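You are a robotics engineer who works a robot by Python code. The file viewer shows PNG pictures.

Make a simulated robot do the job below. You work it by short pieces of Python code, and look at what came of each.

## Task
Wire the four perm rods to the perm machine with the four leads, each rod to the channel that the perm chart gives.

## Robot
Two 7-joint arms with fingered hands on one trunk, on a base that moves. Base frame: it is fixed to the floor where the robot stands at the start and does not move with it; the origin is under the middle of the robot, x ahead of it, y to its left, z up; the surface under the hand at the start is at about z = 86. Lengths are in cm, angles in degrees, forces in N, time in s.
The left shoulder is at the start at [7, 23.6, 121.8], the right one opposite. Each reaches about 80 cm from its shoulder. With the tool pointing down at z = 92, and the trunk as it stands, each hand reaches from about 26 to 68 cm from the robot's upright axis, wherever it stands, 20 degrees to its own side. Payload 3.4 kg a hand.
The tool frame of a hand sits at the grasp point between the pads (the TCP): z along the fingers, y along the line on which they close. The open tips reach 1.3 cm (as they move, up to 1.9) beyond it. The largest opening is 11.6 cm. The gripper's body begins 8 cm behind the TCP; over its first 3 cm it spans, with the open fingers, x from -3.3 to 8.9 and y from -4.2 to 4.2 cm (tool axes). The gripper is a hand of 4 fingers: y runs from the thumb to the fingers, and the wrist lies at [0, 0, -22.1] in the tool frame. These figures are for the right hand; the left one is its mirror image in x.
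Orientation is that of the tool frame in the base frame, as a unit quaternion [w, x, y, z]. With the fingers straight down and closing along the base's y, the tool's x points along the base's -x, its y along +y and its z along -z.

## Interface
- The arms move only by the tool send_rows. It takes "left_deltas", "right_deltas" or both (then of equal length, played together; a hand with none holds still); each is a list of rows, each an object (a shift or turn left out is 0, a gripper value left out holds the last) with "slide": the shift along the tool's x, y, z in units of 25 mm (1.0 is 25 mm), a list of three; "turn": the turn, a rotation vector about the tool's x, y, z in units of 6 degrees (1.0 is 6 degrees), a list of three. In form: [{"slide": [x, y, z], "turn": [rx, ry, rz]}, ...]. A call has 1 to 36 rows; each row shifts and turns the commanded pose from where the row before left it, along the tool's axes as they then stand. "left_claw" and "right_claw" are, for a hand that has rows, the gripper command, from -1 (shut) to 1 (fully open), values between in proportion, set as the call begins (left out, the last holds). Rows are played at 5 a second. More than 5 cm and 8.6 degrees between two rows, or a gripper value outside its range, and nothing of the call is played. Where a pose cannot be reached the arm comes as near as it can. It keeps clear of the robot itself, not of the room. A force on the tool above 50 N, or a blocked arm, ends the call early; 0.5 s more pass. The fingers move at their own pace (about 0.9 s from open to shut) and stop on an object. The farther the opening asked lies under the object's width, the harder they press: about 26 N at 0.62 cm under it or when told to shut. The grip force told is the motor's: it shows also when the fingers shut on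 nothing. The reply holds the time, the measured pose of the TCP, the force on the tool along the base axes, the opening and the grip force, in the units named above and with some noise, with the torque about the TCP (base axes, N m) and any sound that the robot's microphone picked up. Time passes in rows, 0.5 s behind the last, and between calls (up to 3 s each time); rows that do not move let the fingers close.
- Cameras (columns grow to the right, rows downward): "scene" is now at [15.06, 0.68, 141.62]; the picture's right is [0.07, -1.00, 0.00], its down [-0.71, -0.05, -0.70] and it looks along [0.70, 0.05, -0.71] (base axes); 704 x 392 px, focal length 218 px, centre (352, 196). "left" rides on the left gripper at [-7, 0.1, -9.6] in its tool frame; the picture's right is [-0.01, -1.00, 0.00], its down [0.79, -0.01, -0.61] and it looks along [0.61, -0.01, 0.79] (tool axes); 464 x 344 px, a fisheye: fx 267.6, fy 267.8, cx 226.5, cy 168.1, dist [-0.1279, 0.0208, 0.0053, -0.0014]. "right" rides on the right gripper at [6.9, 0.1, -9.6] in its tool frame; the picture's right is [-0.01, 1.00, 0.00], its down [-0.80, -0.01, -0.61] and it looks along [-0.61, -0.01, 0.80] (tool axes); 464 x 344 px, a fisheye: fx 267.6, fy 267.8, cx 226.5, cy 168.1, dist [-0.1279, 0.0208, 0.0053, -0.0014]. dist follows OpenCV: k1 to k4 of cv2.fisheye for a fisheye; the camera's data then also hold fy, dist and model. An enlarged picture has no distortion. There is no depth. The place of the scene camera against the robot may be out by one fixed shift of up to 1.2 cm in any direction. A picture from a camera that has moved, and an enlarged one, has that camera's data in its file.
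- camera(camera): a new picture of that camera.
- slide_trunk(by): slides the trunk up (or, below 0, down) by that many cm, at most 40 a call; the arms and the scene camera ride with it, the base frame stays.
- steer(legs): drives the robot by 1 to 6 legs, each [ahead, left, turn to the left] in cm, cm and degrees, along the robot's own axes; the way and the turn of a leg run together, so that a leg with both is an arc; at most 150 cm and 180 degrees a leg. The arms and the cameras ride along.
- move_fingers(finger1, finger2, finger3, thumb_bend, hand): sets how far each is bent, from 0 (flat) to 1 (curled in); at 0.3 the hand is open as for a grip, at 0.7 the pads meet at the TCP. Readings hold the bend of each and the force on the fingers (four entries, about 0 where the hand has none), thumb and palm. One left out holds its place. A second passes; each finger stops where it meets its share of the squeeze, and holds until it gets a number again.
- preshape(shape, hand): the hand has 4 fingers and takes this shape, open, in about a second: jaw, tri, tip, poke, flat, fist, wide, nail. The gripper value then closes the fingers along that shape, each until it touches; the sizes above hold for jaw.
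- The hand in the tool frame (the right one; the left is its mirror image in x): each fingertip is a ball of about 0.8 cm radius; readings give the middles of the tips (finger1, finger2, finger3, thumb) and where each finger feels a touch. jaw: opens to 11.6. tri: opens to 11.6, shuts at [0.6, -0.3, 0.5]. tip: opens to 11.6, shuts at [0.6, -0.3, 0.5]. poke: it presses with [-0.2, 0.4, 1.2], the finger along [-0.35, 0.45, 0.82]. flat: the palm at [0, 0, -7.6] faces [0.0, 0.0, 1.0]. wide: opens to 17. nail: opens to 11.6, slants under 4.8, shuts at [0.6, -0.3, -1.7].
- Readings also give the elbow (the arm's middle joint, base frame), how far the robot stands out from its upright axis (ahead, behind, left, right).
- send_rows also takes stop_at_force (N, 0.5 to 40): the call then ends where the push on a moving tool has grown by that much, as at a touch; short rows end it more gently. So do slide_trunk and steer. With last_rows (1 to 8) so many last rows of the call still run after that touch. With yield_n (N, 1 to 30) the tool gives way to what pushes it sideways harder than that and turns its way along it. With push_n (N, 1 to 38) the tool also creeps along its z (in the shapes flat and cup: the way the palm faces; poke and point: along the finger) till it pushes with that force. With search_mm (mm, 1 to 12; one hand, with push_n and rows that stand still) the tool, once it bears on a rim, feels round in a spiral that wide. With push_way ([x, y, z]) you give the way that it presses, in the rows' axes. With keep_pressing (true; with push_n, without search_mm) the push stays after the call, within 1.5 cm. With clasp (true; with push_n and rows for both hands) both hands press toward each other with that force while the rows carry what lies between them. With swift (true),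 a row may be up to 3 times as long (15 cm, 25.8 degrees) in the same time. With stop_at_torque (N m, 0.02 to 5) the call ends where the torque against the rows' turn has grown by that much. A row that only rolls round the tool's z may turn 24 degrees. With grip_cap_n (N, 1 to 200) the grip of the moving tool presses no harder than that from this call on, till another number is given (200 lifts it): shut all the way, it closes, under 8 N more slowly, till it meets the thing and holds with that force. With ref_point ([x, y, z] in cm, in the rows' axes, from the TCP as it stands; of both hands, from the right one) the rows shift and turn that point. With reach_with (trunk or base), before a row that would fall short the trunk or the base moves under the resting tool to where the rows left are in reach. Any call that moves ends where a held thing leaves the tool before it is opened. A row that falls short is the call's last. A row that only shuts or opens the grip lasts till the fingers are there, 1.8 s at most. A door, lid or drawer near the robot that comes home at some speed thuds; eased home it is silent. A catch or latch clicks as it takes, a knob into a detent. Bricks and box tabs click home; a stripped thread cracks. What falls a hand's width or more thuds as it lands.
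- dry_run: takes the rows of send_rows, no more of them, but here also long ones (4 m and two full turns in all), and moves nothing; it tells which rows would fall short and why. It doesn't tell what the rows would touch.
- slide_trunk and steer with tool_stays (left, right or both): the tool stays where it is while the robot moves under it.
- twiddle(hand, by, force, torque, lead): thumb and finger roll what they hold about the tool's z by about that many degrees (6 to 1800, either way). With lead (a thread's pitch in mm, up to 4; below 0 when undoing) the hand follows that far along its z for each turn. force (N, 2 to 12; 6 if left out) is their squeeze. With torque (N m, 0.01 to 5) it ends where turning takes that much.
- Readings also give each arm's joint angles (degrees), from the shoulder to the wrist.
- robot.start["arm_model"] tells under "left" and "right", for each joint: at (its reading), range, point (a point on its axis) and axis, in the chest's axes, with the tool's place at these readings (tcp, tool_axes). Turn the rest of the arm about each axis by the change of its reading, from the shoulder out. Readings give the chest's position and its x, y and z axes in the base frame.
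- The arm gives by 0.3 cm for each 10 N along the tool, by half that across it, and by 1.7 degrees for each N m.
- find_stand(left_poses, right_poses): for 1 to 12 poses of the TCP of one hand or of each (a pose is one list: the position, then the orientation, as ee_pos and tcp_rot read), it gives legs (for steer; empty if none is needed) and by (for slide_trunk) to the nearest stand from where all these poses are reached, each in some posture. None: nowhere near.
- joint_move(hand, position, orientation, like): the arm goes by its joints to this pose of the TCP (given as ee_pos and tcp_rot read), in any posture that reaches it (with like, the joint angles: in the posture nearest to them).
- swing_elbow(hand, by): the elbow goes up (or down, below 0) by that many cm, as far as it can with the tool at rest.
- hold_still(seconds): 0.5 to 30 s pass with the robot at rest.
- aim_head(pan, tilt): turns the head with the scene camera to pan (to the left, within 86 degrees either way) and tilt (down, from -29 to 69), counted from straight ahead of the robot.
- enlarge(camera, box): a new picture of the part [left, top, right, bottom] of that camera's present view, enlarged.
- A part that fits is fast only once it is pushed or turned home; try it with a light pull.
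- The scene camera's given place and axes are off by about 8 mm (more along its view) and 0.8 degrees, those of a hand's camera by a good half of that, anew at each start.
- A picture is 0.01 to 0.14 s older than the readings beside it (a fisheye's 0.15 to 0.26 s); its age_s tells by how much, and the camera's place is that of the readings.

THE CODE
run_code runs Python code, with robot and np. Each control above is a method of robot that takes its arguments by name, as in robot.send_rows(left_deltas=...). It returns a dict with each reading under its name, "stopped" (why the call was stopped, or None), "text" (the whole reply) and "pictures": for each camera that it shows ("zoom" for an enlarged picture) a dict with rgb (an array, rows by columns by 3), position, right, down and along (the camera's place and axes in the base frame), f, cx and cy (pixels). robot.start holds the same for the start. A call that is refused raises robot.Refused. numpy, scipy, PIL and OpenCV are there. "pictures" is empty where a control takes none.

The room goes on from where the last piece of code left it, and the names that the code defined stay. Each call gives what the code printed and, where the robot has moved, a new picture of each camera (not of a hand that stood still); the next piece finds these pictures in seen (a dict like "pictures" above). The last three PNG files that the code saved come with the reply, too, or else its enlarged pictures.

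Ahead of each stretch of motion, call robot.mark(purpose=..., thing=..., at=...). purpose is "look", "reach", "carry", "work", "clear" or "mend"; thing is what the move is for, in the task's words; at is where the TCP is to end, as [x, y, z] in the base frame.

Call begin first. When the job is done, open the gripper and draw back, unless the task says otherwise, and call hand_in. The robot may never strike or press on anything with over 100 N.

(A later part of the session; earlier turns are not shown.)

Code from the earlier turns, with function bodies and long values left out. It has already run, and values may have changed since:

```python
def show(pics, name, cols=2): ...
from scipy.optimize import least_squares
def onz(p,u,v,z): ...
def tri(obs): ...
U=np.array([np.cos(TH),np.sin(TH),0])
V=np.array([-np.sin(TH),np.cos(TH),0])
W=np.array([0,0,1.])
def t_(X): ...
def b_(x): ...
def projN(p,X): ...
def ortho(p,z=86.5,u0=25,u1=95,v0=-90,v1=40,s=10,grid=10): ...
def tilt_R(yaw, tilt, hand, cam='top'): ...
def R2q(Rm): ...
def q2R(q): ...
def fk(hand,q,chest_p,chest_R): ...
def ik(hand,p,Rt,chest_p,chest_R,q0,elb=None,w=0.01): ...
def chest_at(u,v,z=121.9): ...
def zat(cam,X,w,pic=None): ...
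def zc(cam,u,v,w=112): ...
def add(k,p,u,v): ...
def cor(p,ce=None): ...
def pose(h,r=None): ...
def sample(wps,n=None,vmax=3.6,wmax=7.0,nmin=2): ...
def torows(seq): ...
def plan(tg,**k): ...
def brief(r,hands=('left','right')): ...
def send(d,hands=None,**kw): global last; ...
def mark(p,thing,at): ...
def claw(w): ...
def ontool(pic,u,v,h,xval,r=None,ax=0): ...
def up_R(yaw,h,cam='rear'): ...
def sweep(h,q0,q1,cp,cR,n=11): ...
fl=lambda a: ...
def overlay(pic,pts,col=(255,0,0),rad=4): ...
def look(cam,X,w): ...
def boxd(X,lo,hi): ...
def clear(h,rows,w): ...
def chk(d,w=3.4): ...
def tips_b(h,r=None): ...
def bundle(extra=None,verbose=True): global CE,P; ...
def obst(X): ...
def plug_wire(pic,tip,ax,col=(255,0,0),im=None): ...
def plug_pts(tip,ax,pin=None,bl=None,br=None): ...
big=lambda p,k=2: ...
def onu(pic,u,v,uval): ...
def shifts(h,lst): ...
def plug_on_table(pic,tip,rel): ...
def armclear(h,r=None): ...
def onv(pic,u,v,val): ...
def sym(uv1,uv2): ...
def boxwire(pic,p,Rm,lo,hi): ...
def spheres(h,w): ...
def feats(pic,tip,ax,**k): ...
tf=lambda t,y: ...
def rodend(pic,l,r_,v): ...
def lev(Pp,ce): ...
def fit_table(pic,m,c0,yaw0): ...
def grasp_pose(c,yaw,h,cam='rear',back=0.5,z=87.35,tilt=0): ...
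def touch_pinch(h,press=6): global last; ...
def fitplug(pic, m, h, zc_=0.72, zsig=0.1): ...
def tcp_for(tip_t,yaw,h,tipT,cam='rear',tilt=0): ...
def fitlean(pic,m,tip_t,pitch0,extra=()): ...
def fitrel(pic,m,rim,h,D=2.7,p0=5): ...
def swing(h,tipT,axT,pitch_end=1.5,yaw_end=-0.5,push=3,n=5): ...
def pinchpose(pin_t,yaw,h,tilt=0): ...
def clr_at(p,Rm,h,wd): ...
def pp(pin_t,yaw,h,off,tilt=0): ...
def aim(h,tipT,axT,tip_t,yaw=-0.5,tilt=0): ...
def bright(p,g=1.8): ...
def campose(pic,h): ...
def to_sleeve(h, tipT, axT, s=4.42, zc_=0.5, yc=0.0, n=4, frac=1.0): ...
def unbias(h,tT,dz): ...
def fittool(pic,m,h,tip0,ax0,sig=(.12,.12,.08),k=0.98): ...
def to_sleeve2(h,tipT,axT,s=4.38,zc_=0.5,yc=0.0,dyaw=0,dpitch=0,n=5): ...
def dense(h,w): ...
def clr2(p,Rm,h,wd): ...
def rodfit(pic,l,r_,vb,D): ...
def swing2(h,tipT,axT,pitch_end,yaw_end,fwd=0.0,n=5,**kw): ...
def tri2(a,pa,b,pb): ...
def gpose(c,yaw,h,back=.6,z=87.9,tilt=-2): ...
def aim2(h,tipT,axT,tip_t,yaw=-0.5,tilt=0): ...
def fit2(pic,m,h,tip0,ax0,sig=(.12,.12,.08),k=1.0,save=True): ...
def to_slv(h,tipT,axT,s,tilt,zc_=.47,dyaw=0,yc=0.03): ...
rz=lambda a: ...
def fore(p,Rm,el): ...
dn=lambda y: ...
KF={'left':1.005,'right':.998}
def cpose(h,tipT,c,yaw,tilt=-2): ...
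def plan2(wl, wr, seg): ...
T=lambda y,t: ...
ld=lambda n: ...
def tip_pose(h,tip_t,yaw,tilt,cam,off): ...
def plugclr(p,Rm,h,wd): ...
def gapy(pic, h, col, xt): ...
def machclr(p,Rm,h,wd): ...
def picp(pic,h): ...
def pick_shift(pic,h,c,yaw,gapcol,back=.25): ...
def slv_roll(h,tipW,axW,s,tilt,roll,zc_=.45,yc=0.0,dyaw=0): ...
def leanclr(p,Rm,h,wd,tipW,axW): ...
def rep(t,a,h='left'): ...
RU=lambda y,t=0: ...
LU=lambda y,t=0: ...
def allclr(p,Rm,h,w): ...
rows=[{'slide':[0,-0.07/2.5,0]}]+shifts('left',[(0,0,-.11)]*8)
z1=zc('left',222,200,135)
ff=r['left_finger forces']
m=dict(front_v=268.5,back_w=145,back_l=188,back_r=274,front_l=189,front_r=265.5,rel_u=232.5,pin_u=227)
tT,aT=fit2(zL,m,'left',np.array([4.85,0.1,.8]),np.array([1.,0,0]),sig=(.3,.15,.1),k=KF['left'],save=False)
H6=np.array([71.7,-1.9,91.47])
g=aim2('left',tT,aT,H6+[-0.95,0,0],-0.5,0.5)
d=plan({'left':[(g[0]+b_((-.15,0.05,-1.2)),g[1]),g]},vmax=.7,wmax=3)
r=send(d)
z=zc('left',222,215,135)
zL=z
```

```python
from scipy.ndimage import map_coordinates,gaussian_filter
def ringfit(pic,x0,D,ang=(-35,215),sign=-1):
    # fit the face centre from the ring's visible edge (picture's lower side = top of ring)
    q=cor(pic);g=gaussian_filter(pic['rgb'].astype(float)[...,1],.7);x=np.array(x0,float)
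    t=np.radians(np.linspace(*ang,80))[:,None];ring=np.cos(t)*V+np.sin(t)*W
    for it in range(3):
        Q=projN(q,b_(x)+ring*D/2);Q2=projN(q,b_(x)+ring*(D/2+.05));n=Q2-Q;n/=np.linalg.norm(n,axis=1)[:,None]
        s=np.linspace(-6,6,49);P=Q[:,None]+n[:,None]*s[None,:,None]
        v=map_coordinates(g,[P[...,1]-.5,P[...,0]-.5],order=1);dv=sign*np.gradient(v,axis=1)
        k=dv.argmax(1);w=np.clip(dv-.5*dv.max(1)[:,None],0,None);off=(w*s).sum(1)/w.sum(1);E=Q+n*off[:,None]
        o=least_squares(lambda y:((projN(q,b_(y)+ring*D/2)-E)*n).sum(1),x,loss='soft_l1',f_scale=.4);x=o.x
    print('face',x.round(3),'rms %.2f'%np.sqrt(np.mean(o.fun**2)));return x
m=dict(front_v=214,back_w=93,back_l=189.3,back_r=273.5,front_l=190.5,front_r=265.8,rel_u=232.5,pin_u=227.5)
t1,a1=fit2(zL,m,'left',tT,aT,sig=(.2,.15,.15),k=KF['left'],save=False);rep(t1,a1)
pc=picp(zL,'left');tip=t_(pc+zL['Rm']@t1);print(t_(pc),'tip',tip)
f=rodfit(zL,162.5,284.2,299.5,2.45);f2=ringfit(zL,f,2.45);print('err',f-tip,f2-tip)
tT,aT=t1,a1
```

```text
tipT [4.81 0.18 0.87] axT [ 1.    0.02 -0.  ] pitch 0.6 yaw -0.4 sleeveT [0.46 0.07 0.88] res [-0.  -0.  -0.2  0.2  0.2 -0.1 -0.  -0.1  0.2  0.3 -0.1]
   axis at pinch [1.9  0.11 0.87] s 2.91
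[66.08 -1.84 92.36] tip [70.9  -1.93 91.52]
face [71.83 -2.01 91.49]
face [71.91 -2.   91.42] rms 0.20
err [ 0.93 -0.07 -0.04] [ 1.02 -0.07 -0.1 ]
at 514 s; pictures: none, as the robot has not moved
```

```python
r=send({'left_deltas':shifts('left',[(0.2,-0.05,-0.08),(0.3,-0.04,-0.05),(0.18,0,0)])})
z=zc('left',222,215,135);z['Rm']=pose('left')[1];zL=z
pc=picp(zL,'left');tip=t_(pc+zL['Rm']@tT);print(t_(pc),'tip',tip)
f2=ringfit(zL,onu(zL,227,235,f2[0]),2.45,ang=(-20,200));f2=ringfit(zL,f2,2.45,ang=(-20,200));print('err',f2-tip)
show([big(bright(z,1.3),2)],'a.png',1)
```

```text
t 514.5 stopped None
left tcp [66.73 -1.9  92.32] z [ 0.01  0.   -1.  ] y [ 0.01 -1.   -0.  ] F [ 0.53 -0.61  0.2 ] T [-0.01  0.    0.02] w 1.74 grip 6.0
   tips [[-1.94, 1.71, 0.41], [1.91, 1.19, 0.62], [1.91, -1.05, 0.49], [-1.87, -1.64, 0.48]] ff [0.1, 6.1, 6.3, 0.0, 0.0, 0.0] bend [0.64, 0.66, 0.67, 0.65]
   q [60.1, 15.4, -76.7, 68.1, 61.3, -83.2, -37.9] elbow [ 45.2   20.   119.43]
  | left_touch: [-, [1.89, 0.78, 0.67], [1.86, -0.64, 0.73], -]
  | left joints allow a turn about the tool's z of: [130.0, -240.0]
  | chest position: [16.72, -2.85, 132.24]
  | stops so far: 1, the hardest at 54 N
[66.69 -2.   92.31] tip [71.51 -2.11 91.48]
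face [72.02 -2.04 91.49] rms 0.21
face [72.02 -2.04 91.49] rms 0.21
err [0.51 0.07 0.01]
at 514 s; pictures: scene, left, a.png
```

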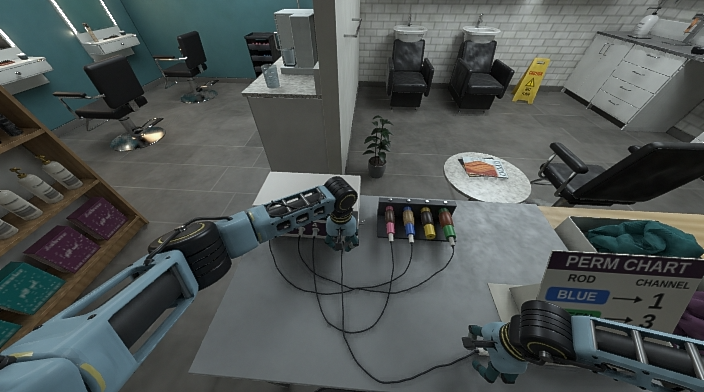

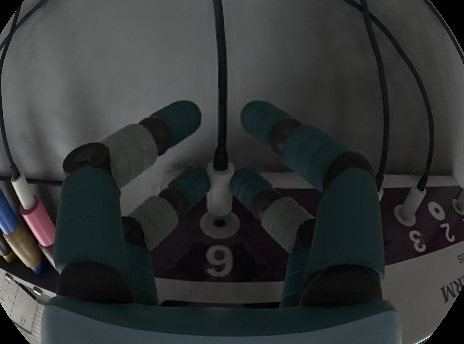

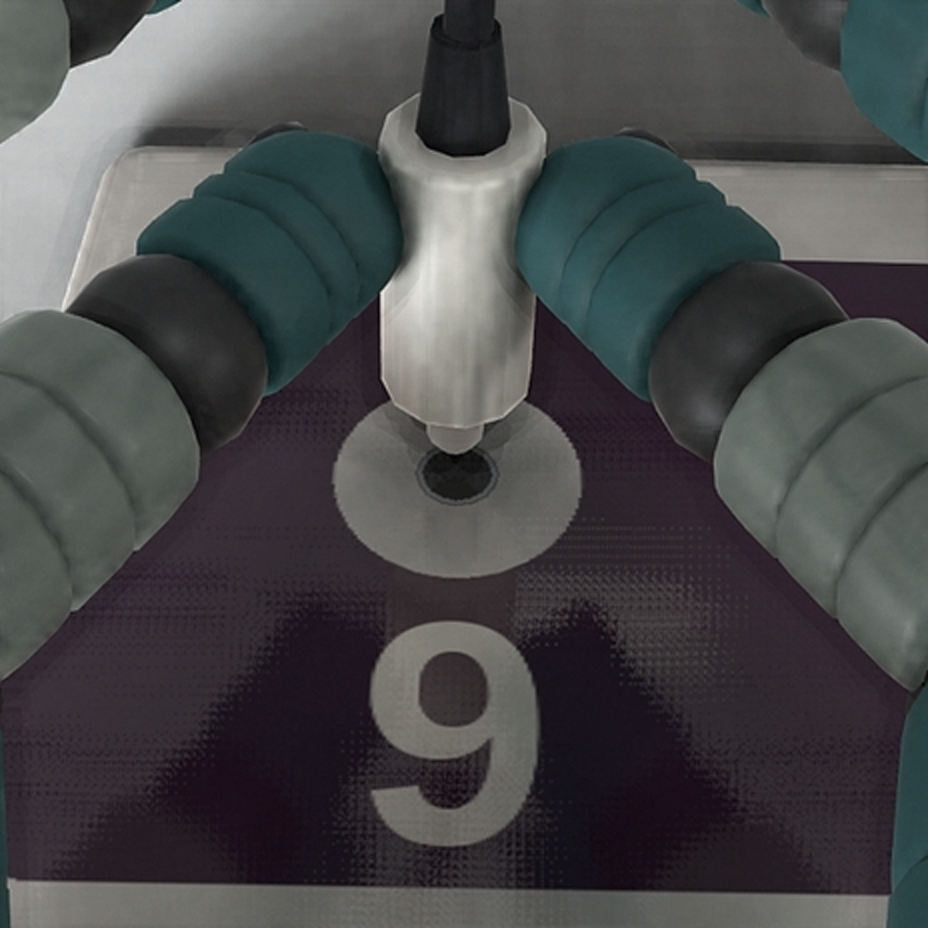

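```python
mark('work','lead',pose('left')[0]+.55*U)
def stepL(sh,**kw):
    global zL,f2
    r=send({'left_deltas':shifts('left',sh)},**kw)
    z=zc('left',222,215,135);z['Rm']=pose('left')[1];zL=z
    pc=picp(zL,'left');tip=t_(pc+zL['Rm']@tT);print(t_(pc),'tip',tip)
    x=f2
    best=None
    for du in(-.2,0,.2):
        for dz in(-.1,.1):
            pass
    for i in range(3): x=ringfit(zL,x,2.45,ang=(-15,195))
    f2=x;print('err',(f2-tip).round(2))
    show([big(bright(z,1.3),2)],'a.png',1);return r
r=stepL([(0.12,0.02,-0.02),(0.14,0,-0.02),(0.1,0,0)],stop_at_force=1.8)
```

```text
t 515.4 stopped None
left tcp [66.91 -1.82 92.15] z [ 0.01  0.   -1.  ] y [ 0.02 -1.   -0.  ] F [-1.54  0.75  0.8 ] T [0.01 0.04 0.03] w 1.74 grip 6.0
   tips [[-1.94, 1.71, 0.41], [1.85, 1.18, 0.46], [1.91, -1.05, 0.49], [-1.87, -1.64, 0.48]] ff [0.0, 6.0, 5.9, 0.0, 0.0, 0.1] bend [0.64, 0.67, 0.68, 0.65]
   q [60.3, 14.9, -76.6, 66.7, 61.3, -82.9, -38.6] elbow [ 45.37  19.52 119.49]
  | left_touch: [-, [1.85, 0.71, 0.7], [1.91, -0.61, 0.69], -]
  | left joints allow a turn about the tool's z of: [130.0, -240.0]
  | chest position: [16.68, -2.87, 132.24]
  | stops so far: 1, the hardest at 54 N
[67.01 -1.9  92.11] tip [71.83 -2.   91.28]
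face [72.58 -2.04 91.22] rms 3.26
face [72.53 -2.02 91.36] rms 3.15
face [72.82 -2.02 91.22] rms 3.08
err [ 0.99 -0.02 -0.06]
at 515 s; pictures: scene, a.png
```

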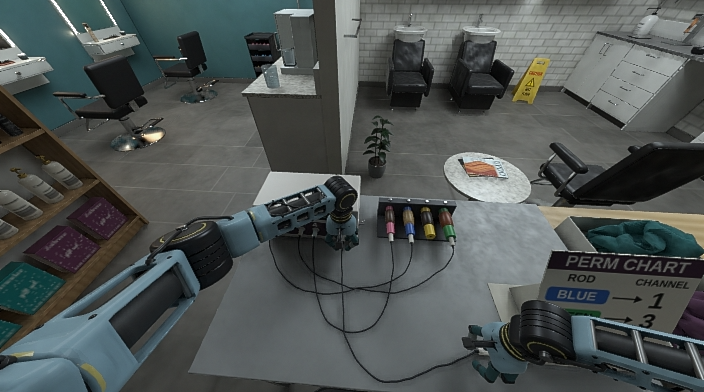

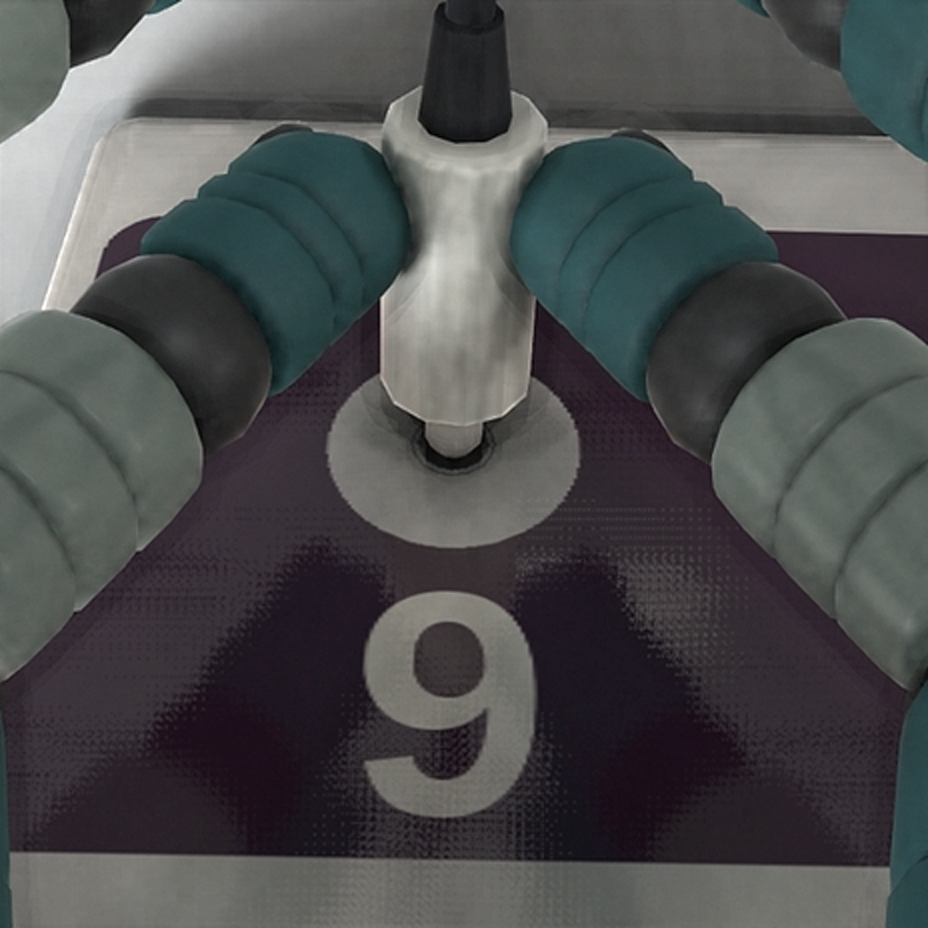

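```python
r=robot.move_fingers(hand='left',finger2=.712,finger3=.712);last=r;brief(r,['left'])
z=zc('left',222,205,135);z['Rm']=pose('left')[1];zL=z
show([big(bright(z,1.3),2)],'a.png',1)
```

```text
t 516.3 stopped None
left tcp [66.95 -1.8  92.18] z [ 0.01  0.   -1.  ] y [ 0.02 -1.   -0.  ] F [-2.05  0.19  0.  ] T [ 0.    0.03 -0.01] w 1.74 grip 7.0
   tips [[-1.94, 1.71, 0.41], [1.93, 1.4, 0.59], [1.88, -0.95, 0.42], [-1.87, -1.64, 0.48]] ff [0.1, 6.7, 6.9, 0.0, 0.0, 0.1] bend [0.64, 0.66, 0.68, 0.65]
   q [60.3, 14.8, -76.6, 66.7, 61.3, -83.0, -38.6] elbow [ 45.37  19.52 119.49]
  | left_mean force: [-1.49, -0.63, -0.32]
  | left_touch: [-, [1.92, 0.88, 0.86], [1.86, -0.51, 0.83], -]
  | right_mean force: [-0.11, 0.08, 0.14]
  | chest position: [16.68, -2.85, 132.24]
  | stops so far: 1, the hardest at 54 N
at 516 s; pictures: scene, a.png
```

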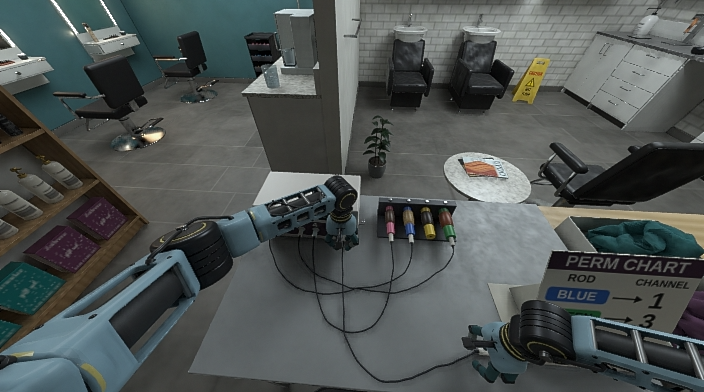

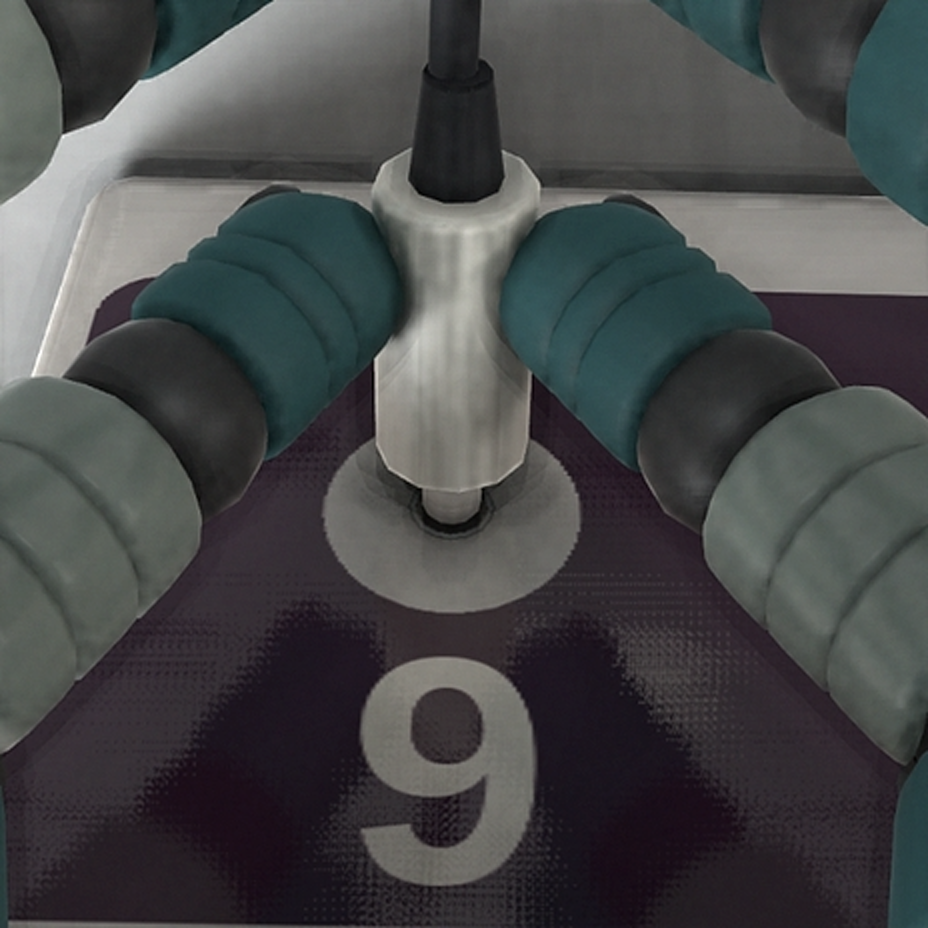

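```python
m=dict(front_v=246.5,back_w=116,back_l=185.5,back_r=270,front_l=188,front_r=264,rel_u=229.5,pin_u=226)
tT,aT=fit2(zL,m,'left',tT+[-.1,0,-.05],aT,sig=(.15,.1,.1),k=KF['left'],save=False);rep(tT,aT)
r=swing2('left',tT,aT,pitch_end=16,yaw_end=-0.5,fwd=-0.02,n=7,stop_at_force=2.2)
z=zc('left',222,200,135);z['Rm']=pose('left')[1];zL=z
show([big(bright(z,1.3),2)],'a.png',1)
```

```text
tipT [4.78 0.2  0.83] axT [ 1.    0.02 -0.07] pitch 4.1 yaw -0.0 sleeveT [0.44 0.12 1.12] res [ 0.  -0.1  0.1  0.8 -0.   0.3 -0.7 -0.4  0.4  0.2  0.2]
   axis at pinch [1.9  0.15 1.02] s 2.88
swing [-0.17 11.87  0.45]
t 518.3 stopped None
left tcp [67.01 -1.99 91.21] z [ 0.21  0.   -0.98] y [ 0.01 -1.   -0.  ] F [-0.5  0.7 -0.2] T [-0.04 -0.02  0.02] w 1.74 grip 7.5
   tips [[-1.94, 1.71, 0.41], [1.93, 1.4, 0.59], [1.88, -0.95, 0.42], [-1.87, -1.64, 0.48]] ff [0.0, 6.7, 7.1, 0.0, 0.0, 0.1] bend [0.64, 0.66, 0.69, 0.65]
   q [57.3, 20.7, -80.0, 79.7, 49.6, -76.3, -29.2] elbow [ 44.18  22.57 118.2 ]
  | left_touch: [-, [1.93, 0.84, 0.8], [1.93, -0.44, 0.81], -]
  | left joints allow a turn about the tool's z of: [150.0, -240.0]
  | chest position: [16.69, -2.83, 132.24]
  | stops so far: 1, the hardest at 54 N
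at 518 s; pictures: scene, left, a.png
```

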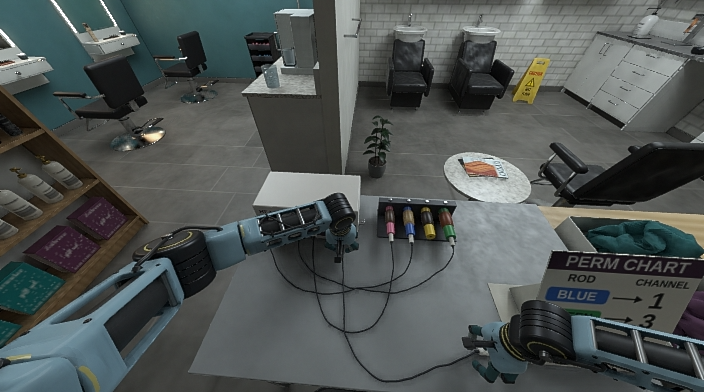

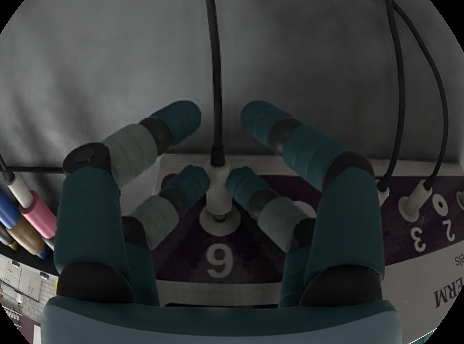

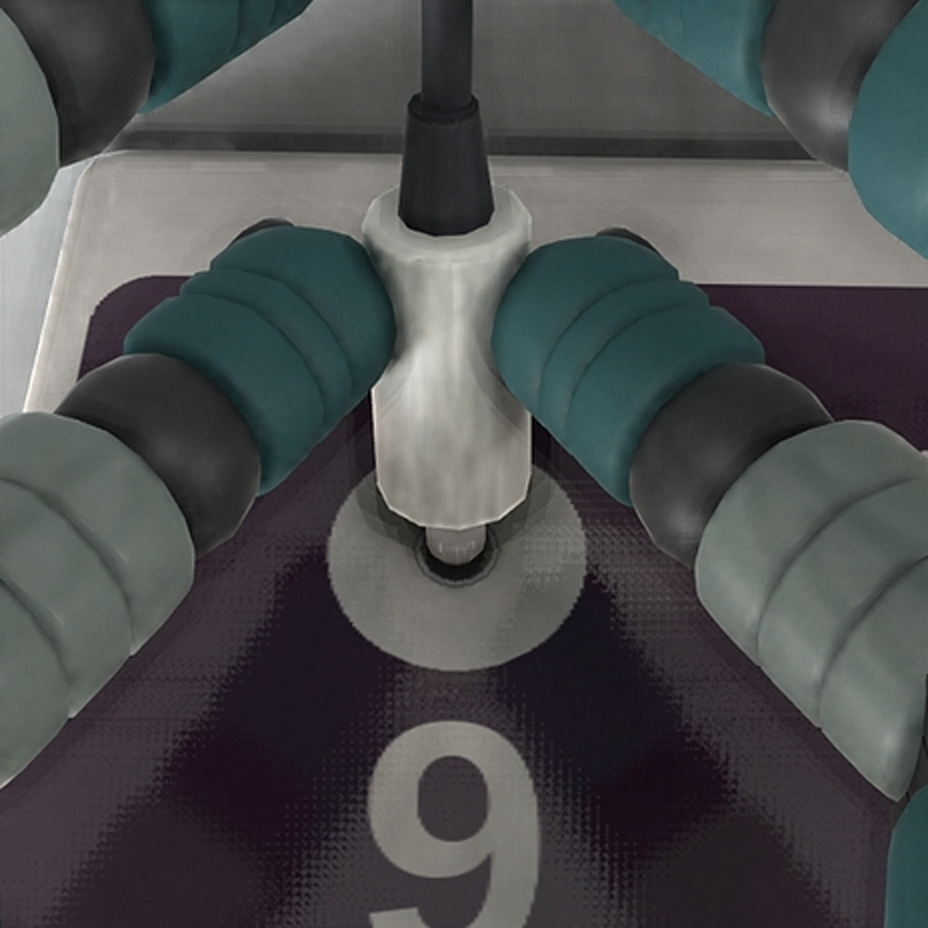

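```python
r=robot.move_fingers(hand='left',finger2=.63,finger3=.63);last=r;brief(r,['left'])
z=zc('left',222,195,135);z['Rm']=pose('left')[1];zL=z
show([big(bright(z,1.3),2)],'a.png',1)
```

```text
t 519.2 stopped None
left tcp [67.02 -2.01 91.21] z [ 0.21  0.   -0.98] y [ 0.01 -1.   -0.  ] F [0.92 0.21 0.2 ] T [-0.    0.02  0.02] w 1.74 grip 0.0
   tips [[-1.94, 1.71, 0.41], [1.86, 1.9, 0.46], [1.94, -1.93, 0.54], [-1.87, -1.64, 0.48]] ff [0.0, 0.0, 0.0, 0.0, 0.0, 0.0] bend [0.64, 0.62, 0.63, 0.65]
   q [57.3, 20.7, -80.0, 79.7, 49.5, -76.2, -29.2] elbow [ 44.18  22.57 118.2 ]
  | left_mean force: [-0.03, 0.01, 0.03]
  | right_mean force: [-0.06, 0.08, -0.4]
  | chest position: [16.7, -2.84, 132.24]
  | stops so far: 1, the hardest at 54 N
at 519 s; pictures: scene, a.png
```

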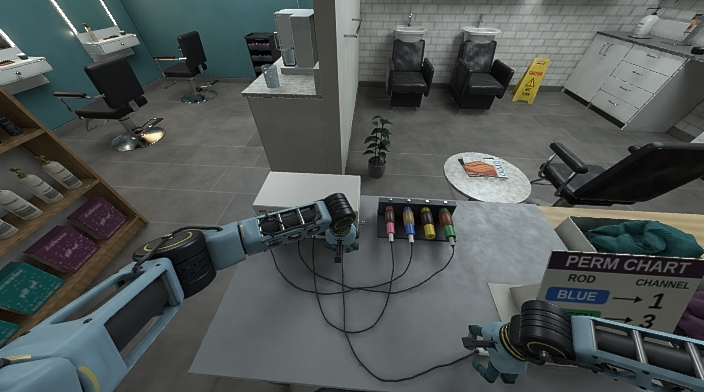

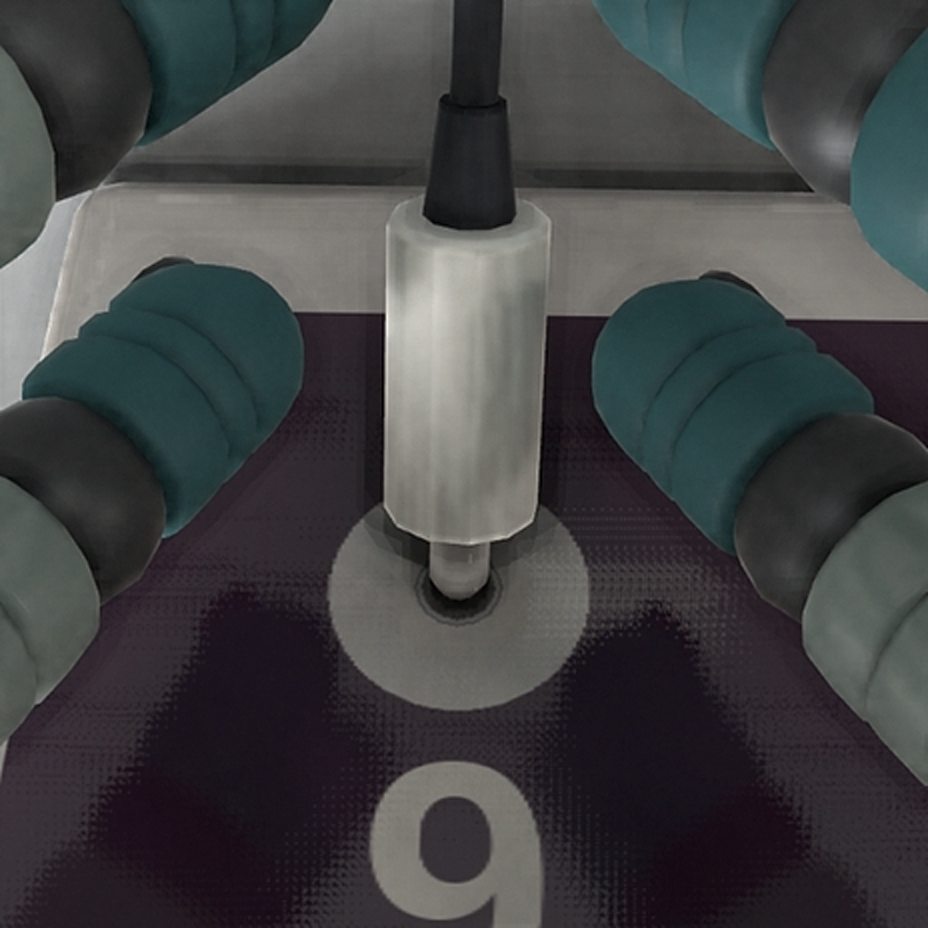

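```python
m=dict(front_v=272,back_w=125,back_l=193,back_r=276,front_l=191.5,front_r=269.5,rel_u=237,pin_u=230,rel_v=47)
tT,aT=fit2(zL,m,'left',tT+[-.05,-.05,0],aT,sig=(.08,.1,.08),k=KF['left'],save=True);rep(tT,aT)
pc=picp(zL,'left');print('tip',t_(pc+zL['Rm']@tT));f=rodfit(zL,164,295,355.5,2.45)
p,Rm=pose('left');tipW=p+Rm@tT;axW=Rm@aT
pit=np.degrees(np.arcsin(axW[2]))
p2,R2=slv_roll('left',tipW,axW,4.47,pit-1,0,zc_=.38,yc=0.0)
pb,Rb=slv_roll('left',tipW,axW,4.0,pit-5,0,zc_=.1)
seq=sample([pose('left'),(pb,Rb),(p2,R2)],vmax=.6,wmax=3.5);d={'left_deltas':torows(seq)};print(len(seq),t_(p2));chk(d,2.0)
print([plugclr(*s,'left',2.0)['ch4'] for s in seq]);print([leanclr(*s,'left',2.0,tipW,axW) for s in seq])
```

```text
tipT [4.77 0.13 0.83] axT [ 0.97  0.03 -0.23] pitch 25.3 yaw -1.4 sleeveT [0.53 0.02 1.82] res [ 0.2  0.1  0.3  0.5  0.7 -0.4 -0.7 -0.5 -0.5  0.5 -0.2 -0. ]
   axis at pinch [1.9  0.05 1.5 ] s 2.94
tip [71.85 -1.98 91.32]
face [71.87 -1.97 91.36]
8 [65.92 -1.97 89.06]
left 7 rows; clearance {'machine': (1.8, 'tip', 0), 'rods': (8.4, 'knuckle', 0), 'table': (1.0, 'tip', 5)}
every row is in reach
[3.55, 3.42, 3.1, 2.82, 2.69, 2.68, 2.78, 2.83]
[0.49, 0.42, 0.29, 0.29, 0.34, 0.4, 0.5, 0.55]
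at 519 s; pictures: scene, fit.png
```

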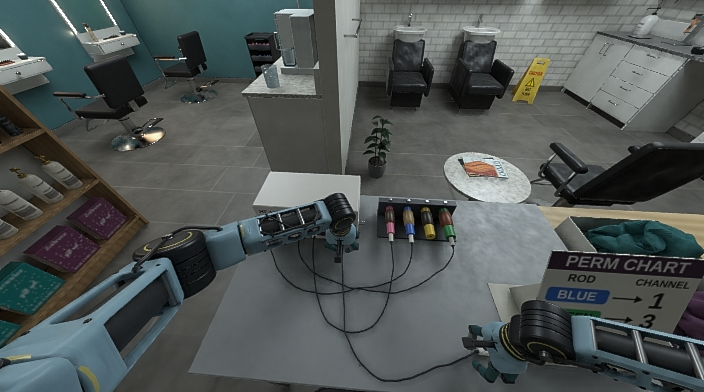

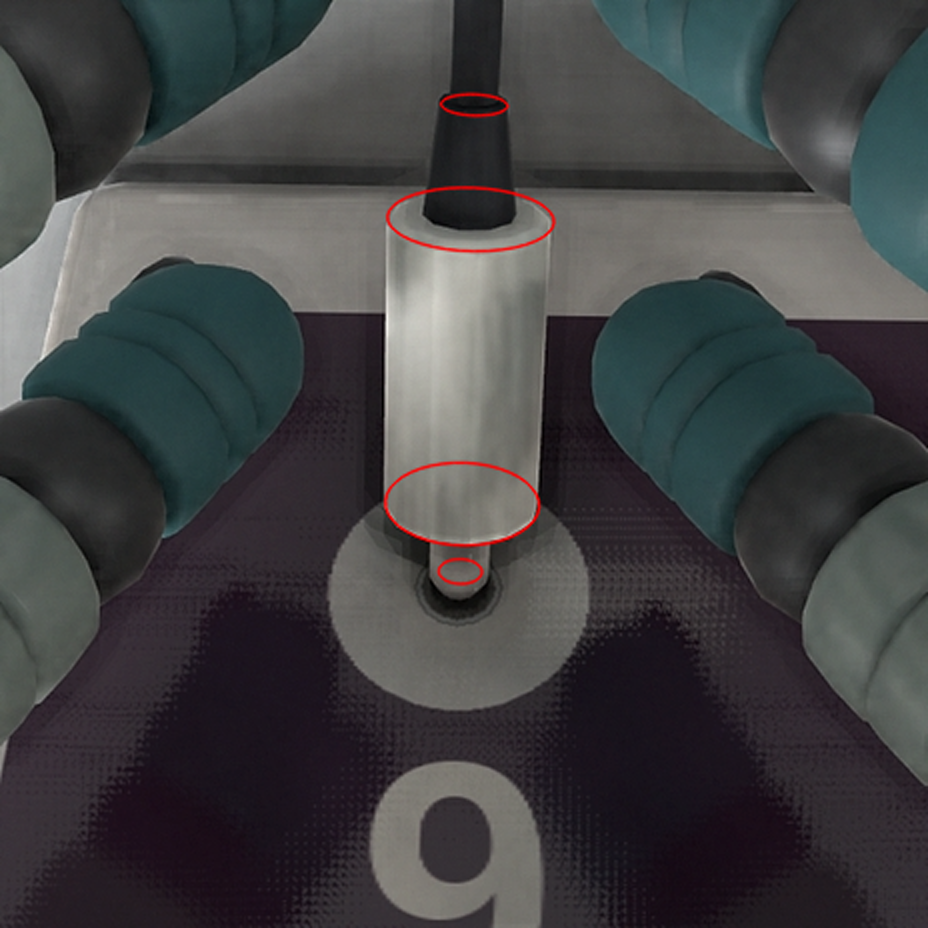

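```python
pb,Rb=slv_roll('left',tipW,axW,4.15,pit-5,0,zc_=1.35)
seq=sample([pose('left'),(pb,Rb),(p2,R2)],vmax=.6,wmax=3.5);d={'left_deltas':torows(seq)}
print([leanclr(*s,'left',2.0,tipW,axW) for s in seq])
mark('reach','lead',p2)
r=send(d,left_claw=claw(2.12))
p,Rm=pose('left');tT=Rm.T@(tipW-p);aT=Rm.T@axW;print(tT,aT)
z=zc('left',222,205,135);z['Rm']=Rm;zL=z
show([big(bright(z,1.3),2)],'a.png',1)
```

```text
[0.49, 0.51, 0.56, 0.56, 0.53, 0.48, 0.52, 0.55]
t 521.2 stopped None
left tcp [65.96 -1.83 89.12] z [ 0.41 -0.01 -0.91] y [-0.02 -1.    0.  ] F [-0.26 -0.44 -0.3 ] T [-0.01  0.01  0.02] w 2.09 grip 0.0
   tips [[-1.91, 1.71, 0.41], [1.89, 1.86, 0.51], [1.94, -1.93, 0.54], [-1.91, -1.86, 0.46]] ff [0.1, 0.0, 0.0, 0.1, 0.0, 0.0] bend [0.63, 0.63, 0.63, 0.63]
   q [53.6, 25.6, -86.0, 89.7, 33.3, -69.0, -17.9] elbow [ 42.49  24.69 117.2 ]
  | left joints allow a turn about the tool's z of: [190.0, -240.0]
  | chest position: [16.69, -2.85, 132.21]
  | stops so far: 1, the hardest at 54 N
[6.31 0.17 0.36] [ 1.    0.   -0.02]
at 521 s; pictures: scene, left, a.png
```

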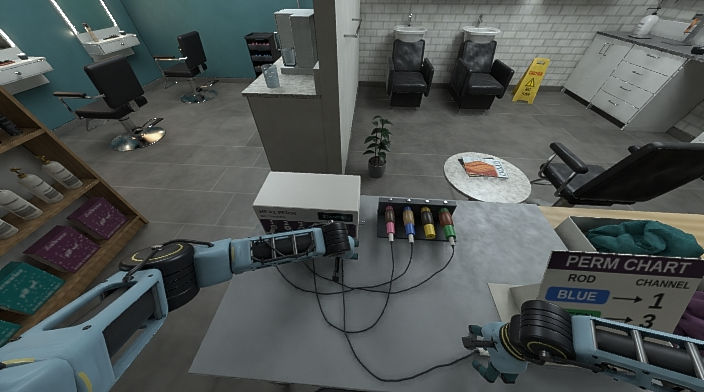

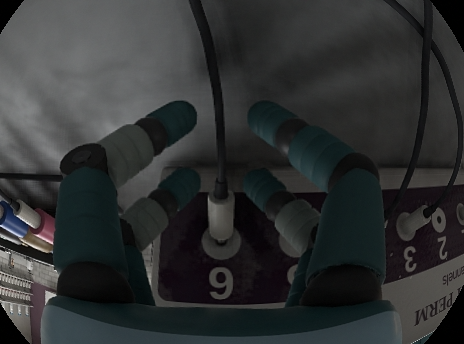

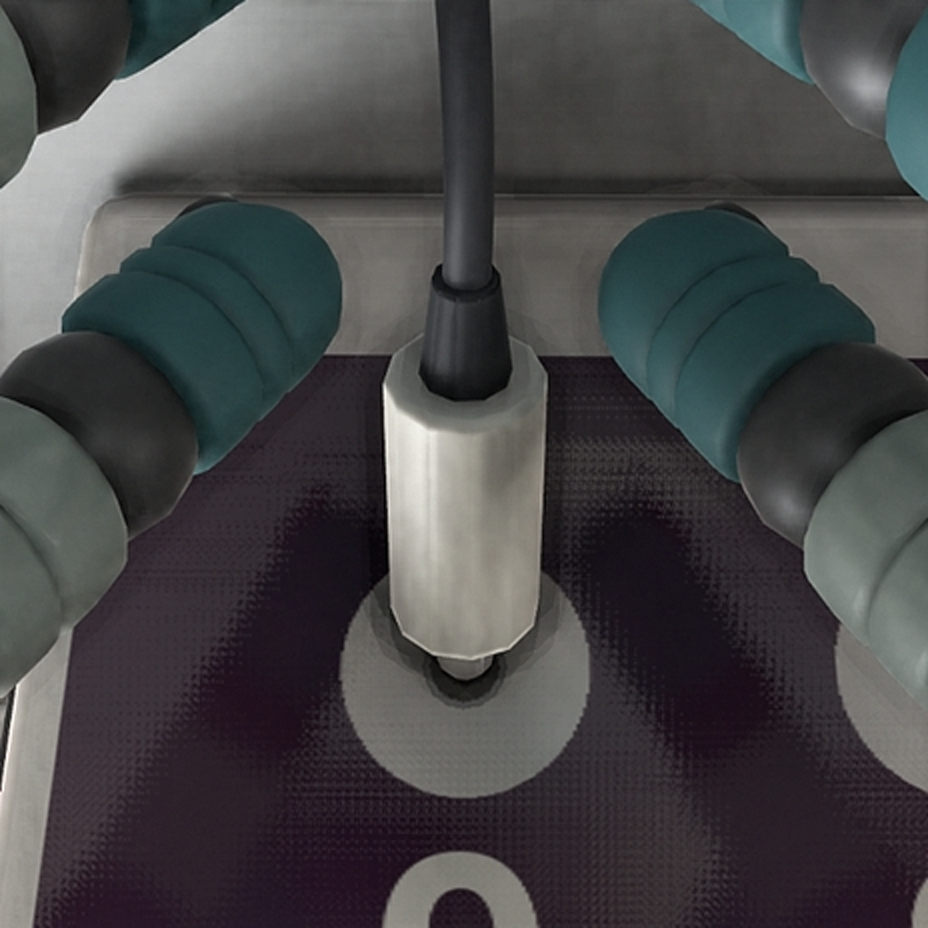

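```python
m=dict(front_v=330,back_w=217,back_l=192,back_r=274,front_l=195.5,front_r=269.3,rel_u=234,pin_u=232,rel_v=131.5)
Rm=zL['Rm'];pc=picp(zL,'left');print(t_(pc))
t1,a1=fit2(zL,m,'left',tT,aT,sig=(.15,.15,.15),k=KF['left'],save=True);rep(t1,a1)
t2,a2=fit2(zL,m,'left',tT,aT,sig=(1,1,1),k=KF['left'],save=False);rep(t2,a2)
f=rodfit(zL,170.3,295,399,2.45)
t0=Rm.T@(b_(f+[-.02,0,-.04])-pc)
t3,a3=fit2(zL,{k:m[k] for k in('front_v','back_w','rel_u','pin_u','rel_v')},'left',t0,aT,sig=(.03,.1,.03),k=1.0,save=False);rep(t3,a3)
print('gap',gapy(zL,'left',235.2,1.9))
```

```text
[66.09 -1.67 89.13]
tipT [6.36 0.11 0.3 ] axT [ 1.    0.01 -0.04] pitch 26.7 yaw -1.8 sleeveT [2.01 0.06 0.47] res [-0.1 -0.1  0.2  0.5 -0.1 -0.1 -0.5 -0.1  0.2  0.3 -0.4 -0.4]
   axis at pinch [1.9  0.06 0.47] s 4.46
tipT [6.36 0.11 0.29] axT [ 1.    0.01 -0.04] pitch 26.7 yaw -1.8 sleeveT [2.01 0.06 0.47] res [-0.  -0.1  0.2  0.5 -0.1 -0.1 -0.5 -0.   0.1  0.  -0.1 -0.1]
   axis at pinch [1.9  0.06 0.48] s 4.46
face [71.98 -1.88 91.53]
tipT [6.32 0.11 0.27] axT [ 1.    0.01 -0.04] pitch 26.8 yaw -1.9 sleeveT [1.98 0.05 0.46] res [-0.3 -0.2 -0.   0.   0.4  0.   0.1 -0.2]
   axis at pinch [1.9  0.05 0.46] s 4.43
gap 0.03657039210338209
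at 521 s; pictures: fit.png
```

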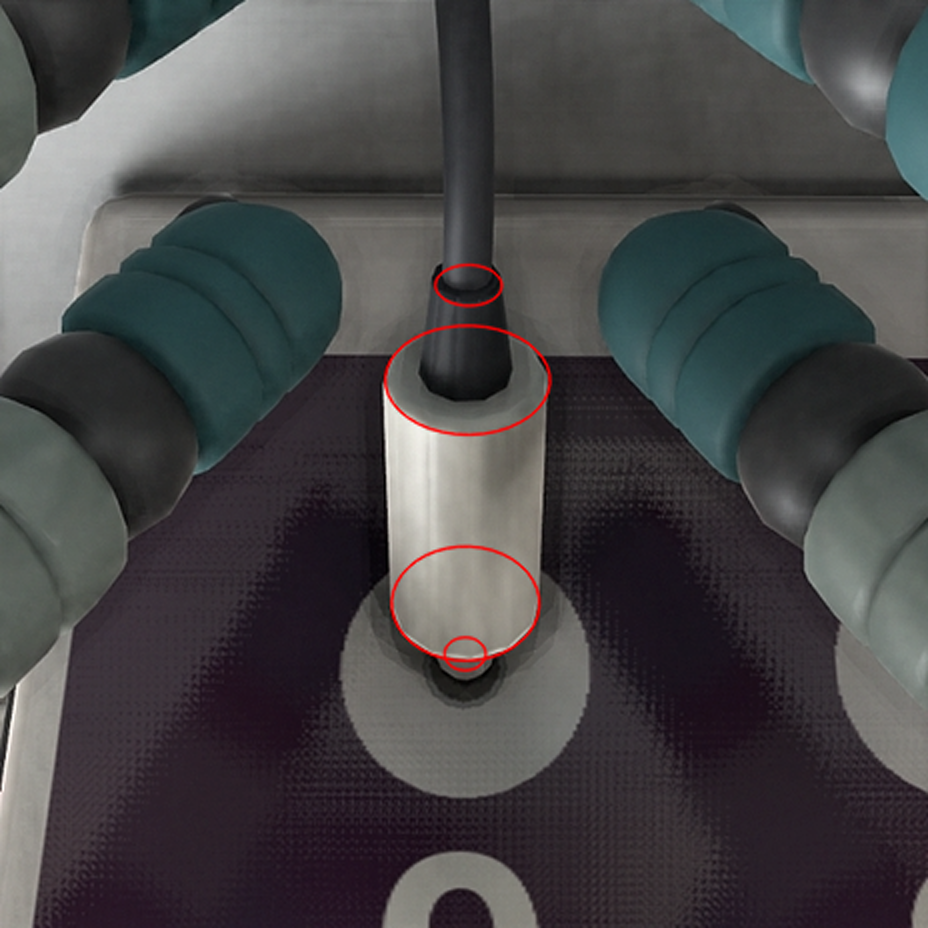

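```python
tT,aT=t1,a1
r=robot.move_fingers(hand='left',finger2=.75,finger3=.75);last=r;brief(r,['left'])
z=zc('left',222,205,135);z['Rm']=pose('left')[1];zL=z
show([big(bright(z,1.3),2)],'a.png',1)
```

```text
t 522.1 stopped None
left tcp [65.84 -1.63 88.97] z [ 0.41 -0.01 -0.91] y [-0.02 -1.    0.  ] F [ 0.28 -0.1   0.1 ] T [-0.01  0.03  0.01] w 2.2 grip 5.9
   tips [[-1.91, 1.71, 0.41], [1.93, 0.91, 0.25], [1.85, -0.88, 0.29], [-1.91, -1.86, 0.46]] ff [0.0, 6.3, 6.3, 0.0, 0.0, 0.1] bend [0.63, 0.7, 0.7, 0.63]
   q [53.6, 25.6, -86.0, 89.6, 33.2, -68.9, -17.9] elbow [ 42.49  24.69 117.2 ]
  | left_mean force: [-0.07, -0.3, -0.27]
  | left_touch: [-, [2.0, 0.34, 0.25], [1.87, -0.3, 0.28], -]
  | right_mean force: [0.12, 0.27, -0.32]
  | chest position: [16.67, -2.84, 132.21]
  | stops so far: 1, the hardest at 54 N
at 522 s; pictures: scene, a.png
```

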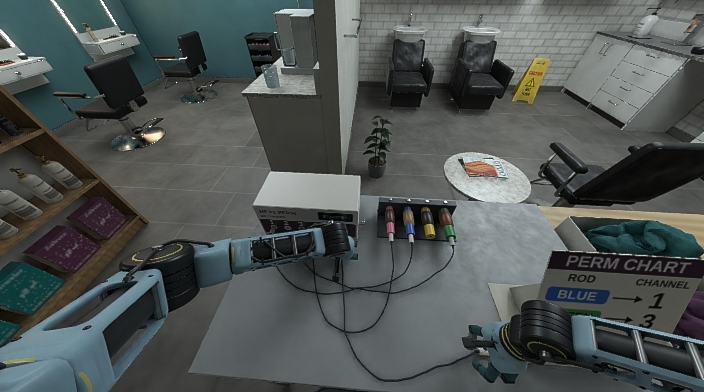

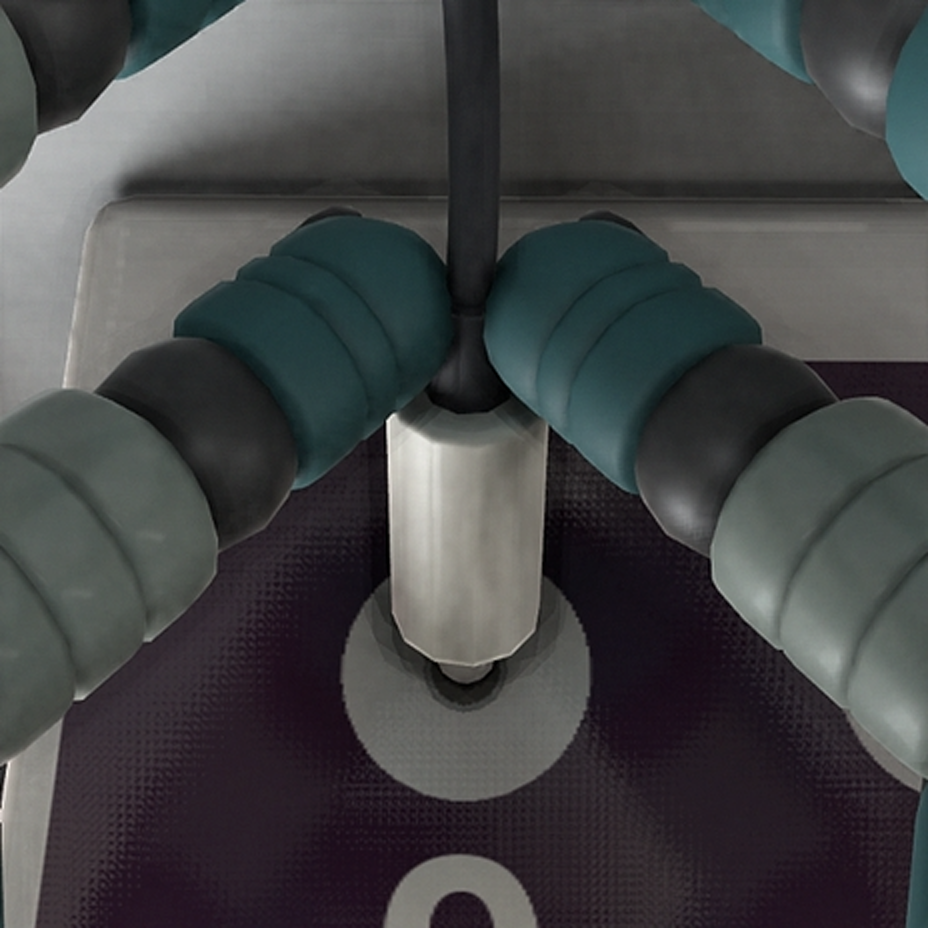

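```python
m=dict(front_v=333.5,back_w=223,back_l=193.5,back_r=274.3,front_l=196,front_r=270,pin_u=233)
tT,aT=fit2(zL,m,'left',np.array([6.35,.1,.25]),aT,sig=(.06,.1,.04),k=KF['left'],save=False);rep(tT,aT)
mark('work','lead',b_((66.4,-1.9,91.8)))
r=swing('left',tT,aT,pitch_end=0.8,yaw_end=-0.5,push=3,n=8)
print(allclr(pose('left')[0]+1.3*U,pose('left')[1],'left',1.9))
z=zc('left',222,205,135);z['Rm']=pose('left')[1];zL=z
show([big(bright(z,1.3),2)],'a.png',1)
```

```text
tipT [6.4  0.08 0.23] axT [ 1.    0.01 -0.02] pitch 25.6 yaw -1.6 sleeveT [2.05 0.05 0.32] res [-0.4  0.  -1.   1.   0.1  0.1 -0.2  0.9 -0.2 -0.4]
   axis at pinch [1.9  0.04 0.33] s 4.50
swing [  0.17 -24.78  -1.18]
t 524.5 stopped None
left tcp [65.41 -1.97 91.81] z [-0.01 -0.01 -1.  ] y [-0.   -1.    0.01] F [-0.2  -0.88 -0.3 ] T [-0.03  0.02  0.02] w 2.24 grip 6.1
   tips [[-1.91, 1.71, 0.41], [1.93, 0.91, 0.25], [1.85, -0.88, 0.29], [-1.91, -1.86, 0.46]] ff [0.0, 6.2, 6.2, 0.1, 0.0, 0.1] bend [0.63, 0.7, 0.7, 0.63]
   q [59.5, 16.7, -77.6, 70.4, 62.2, -83.0, -37.7] elbow [ 45.21  20.5  118.93]
  | left_touch: [-, [1.95, 0.3, 0.28], [1.83, -0.33, 0.32], -]
  | left joints allow a turn about the tool's z of: [130.0, -240.0]
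  | chest position: [16.66, -2.87, 132.21]
  | stops so far: 1, the hardest at 54 N
{'tip': 2.14, 'mid': 2.02, 'knuckle': 1.84, 'root': 1.54, 'body': 1.38, 'neck': 2.8}
at 525 s; pictures: scene, left, a.png
```

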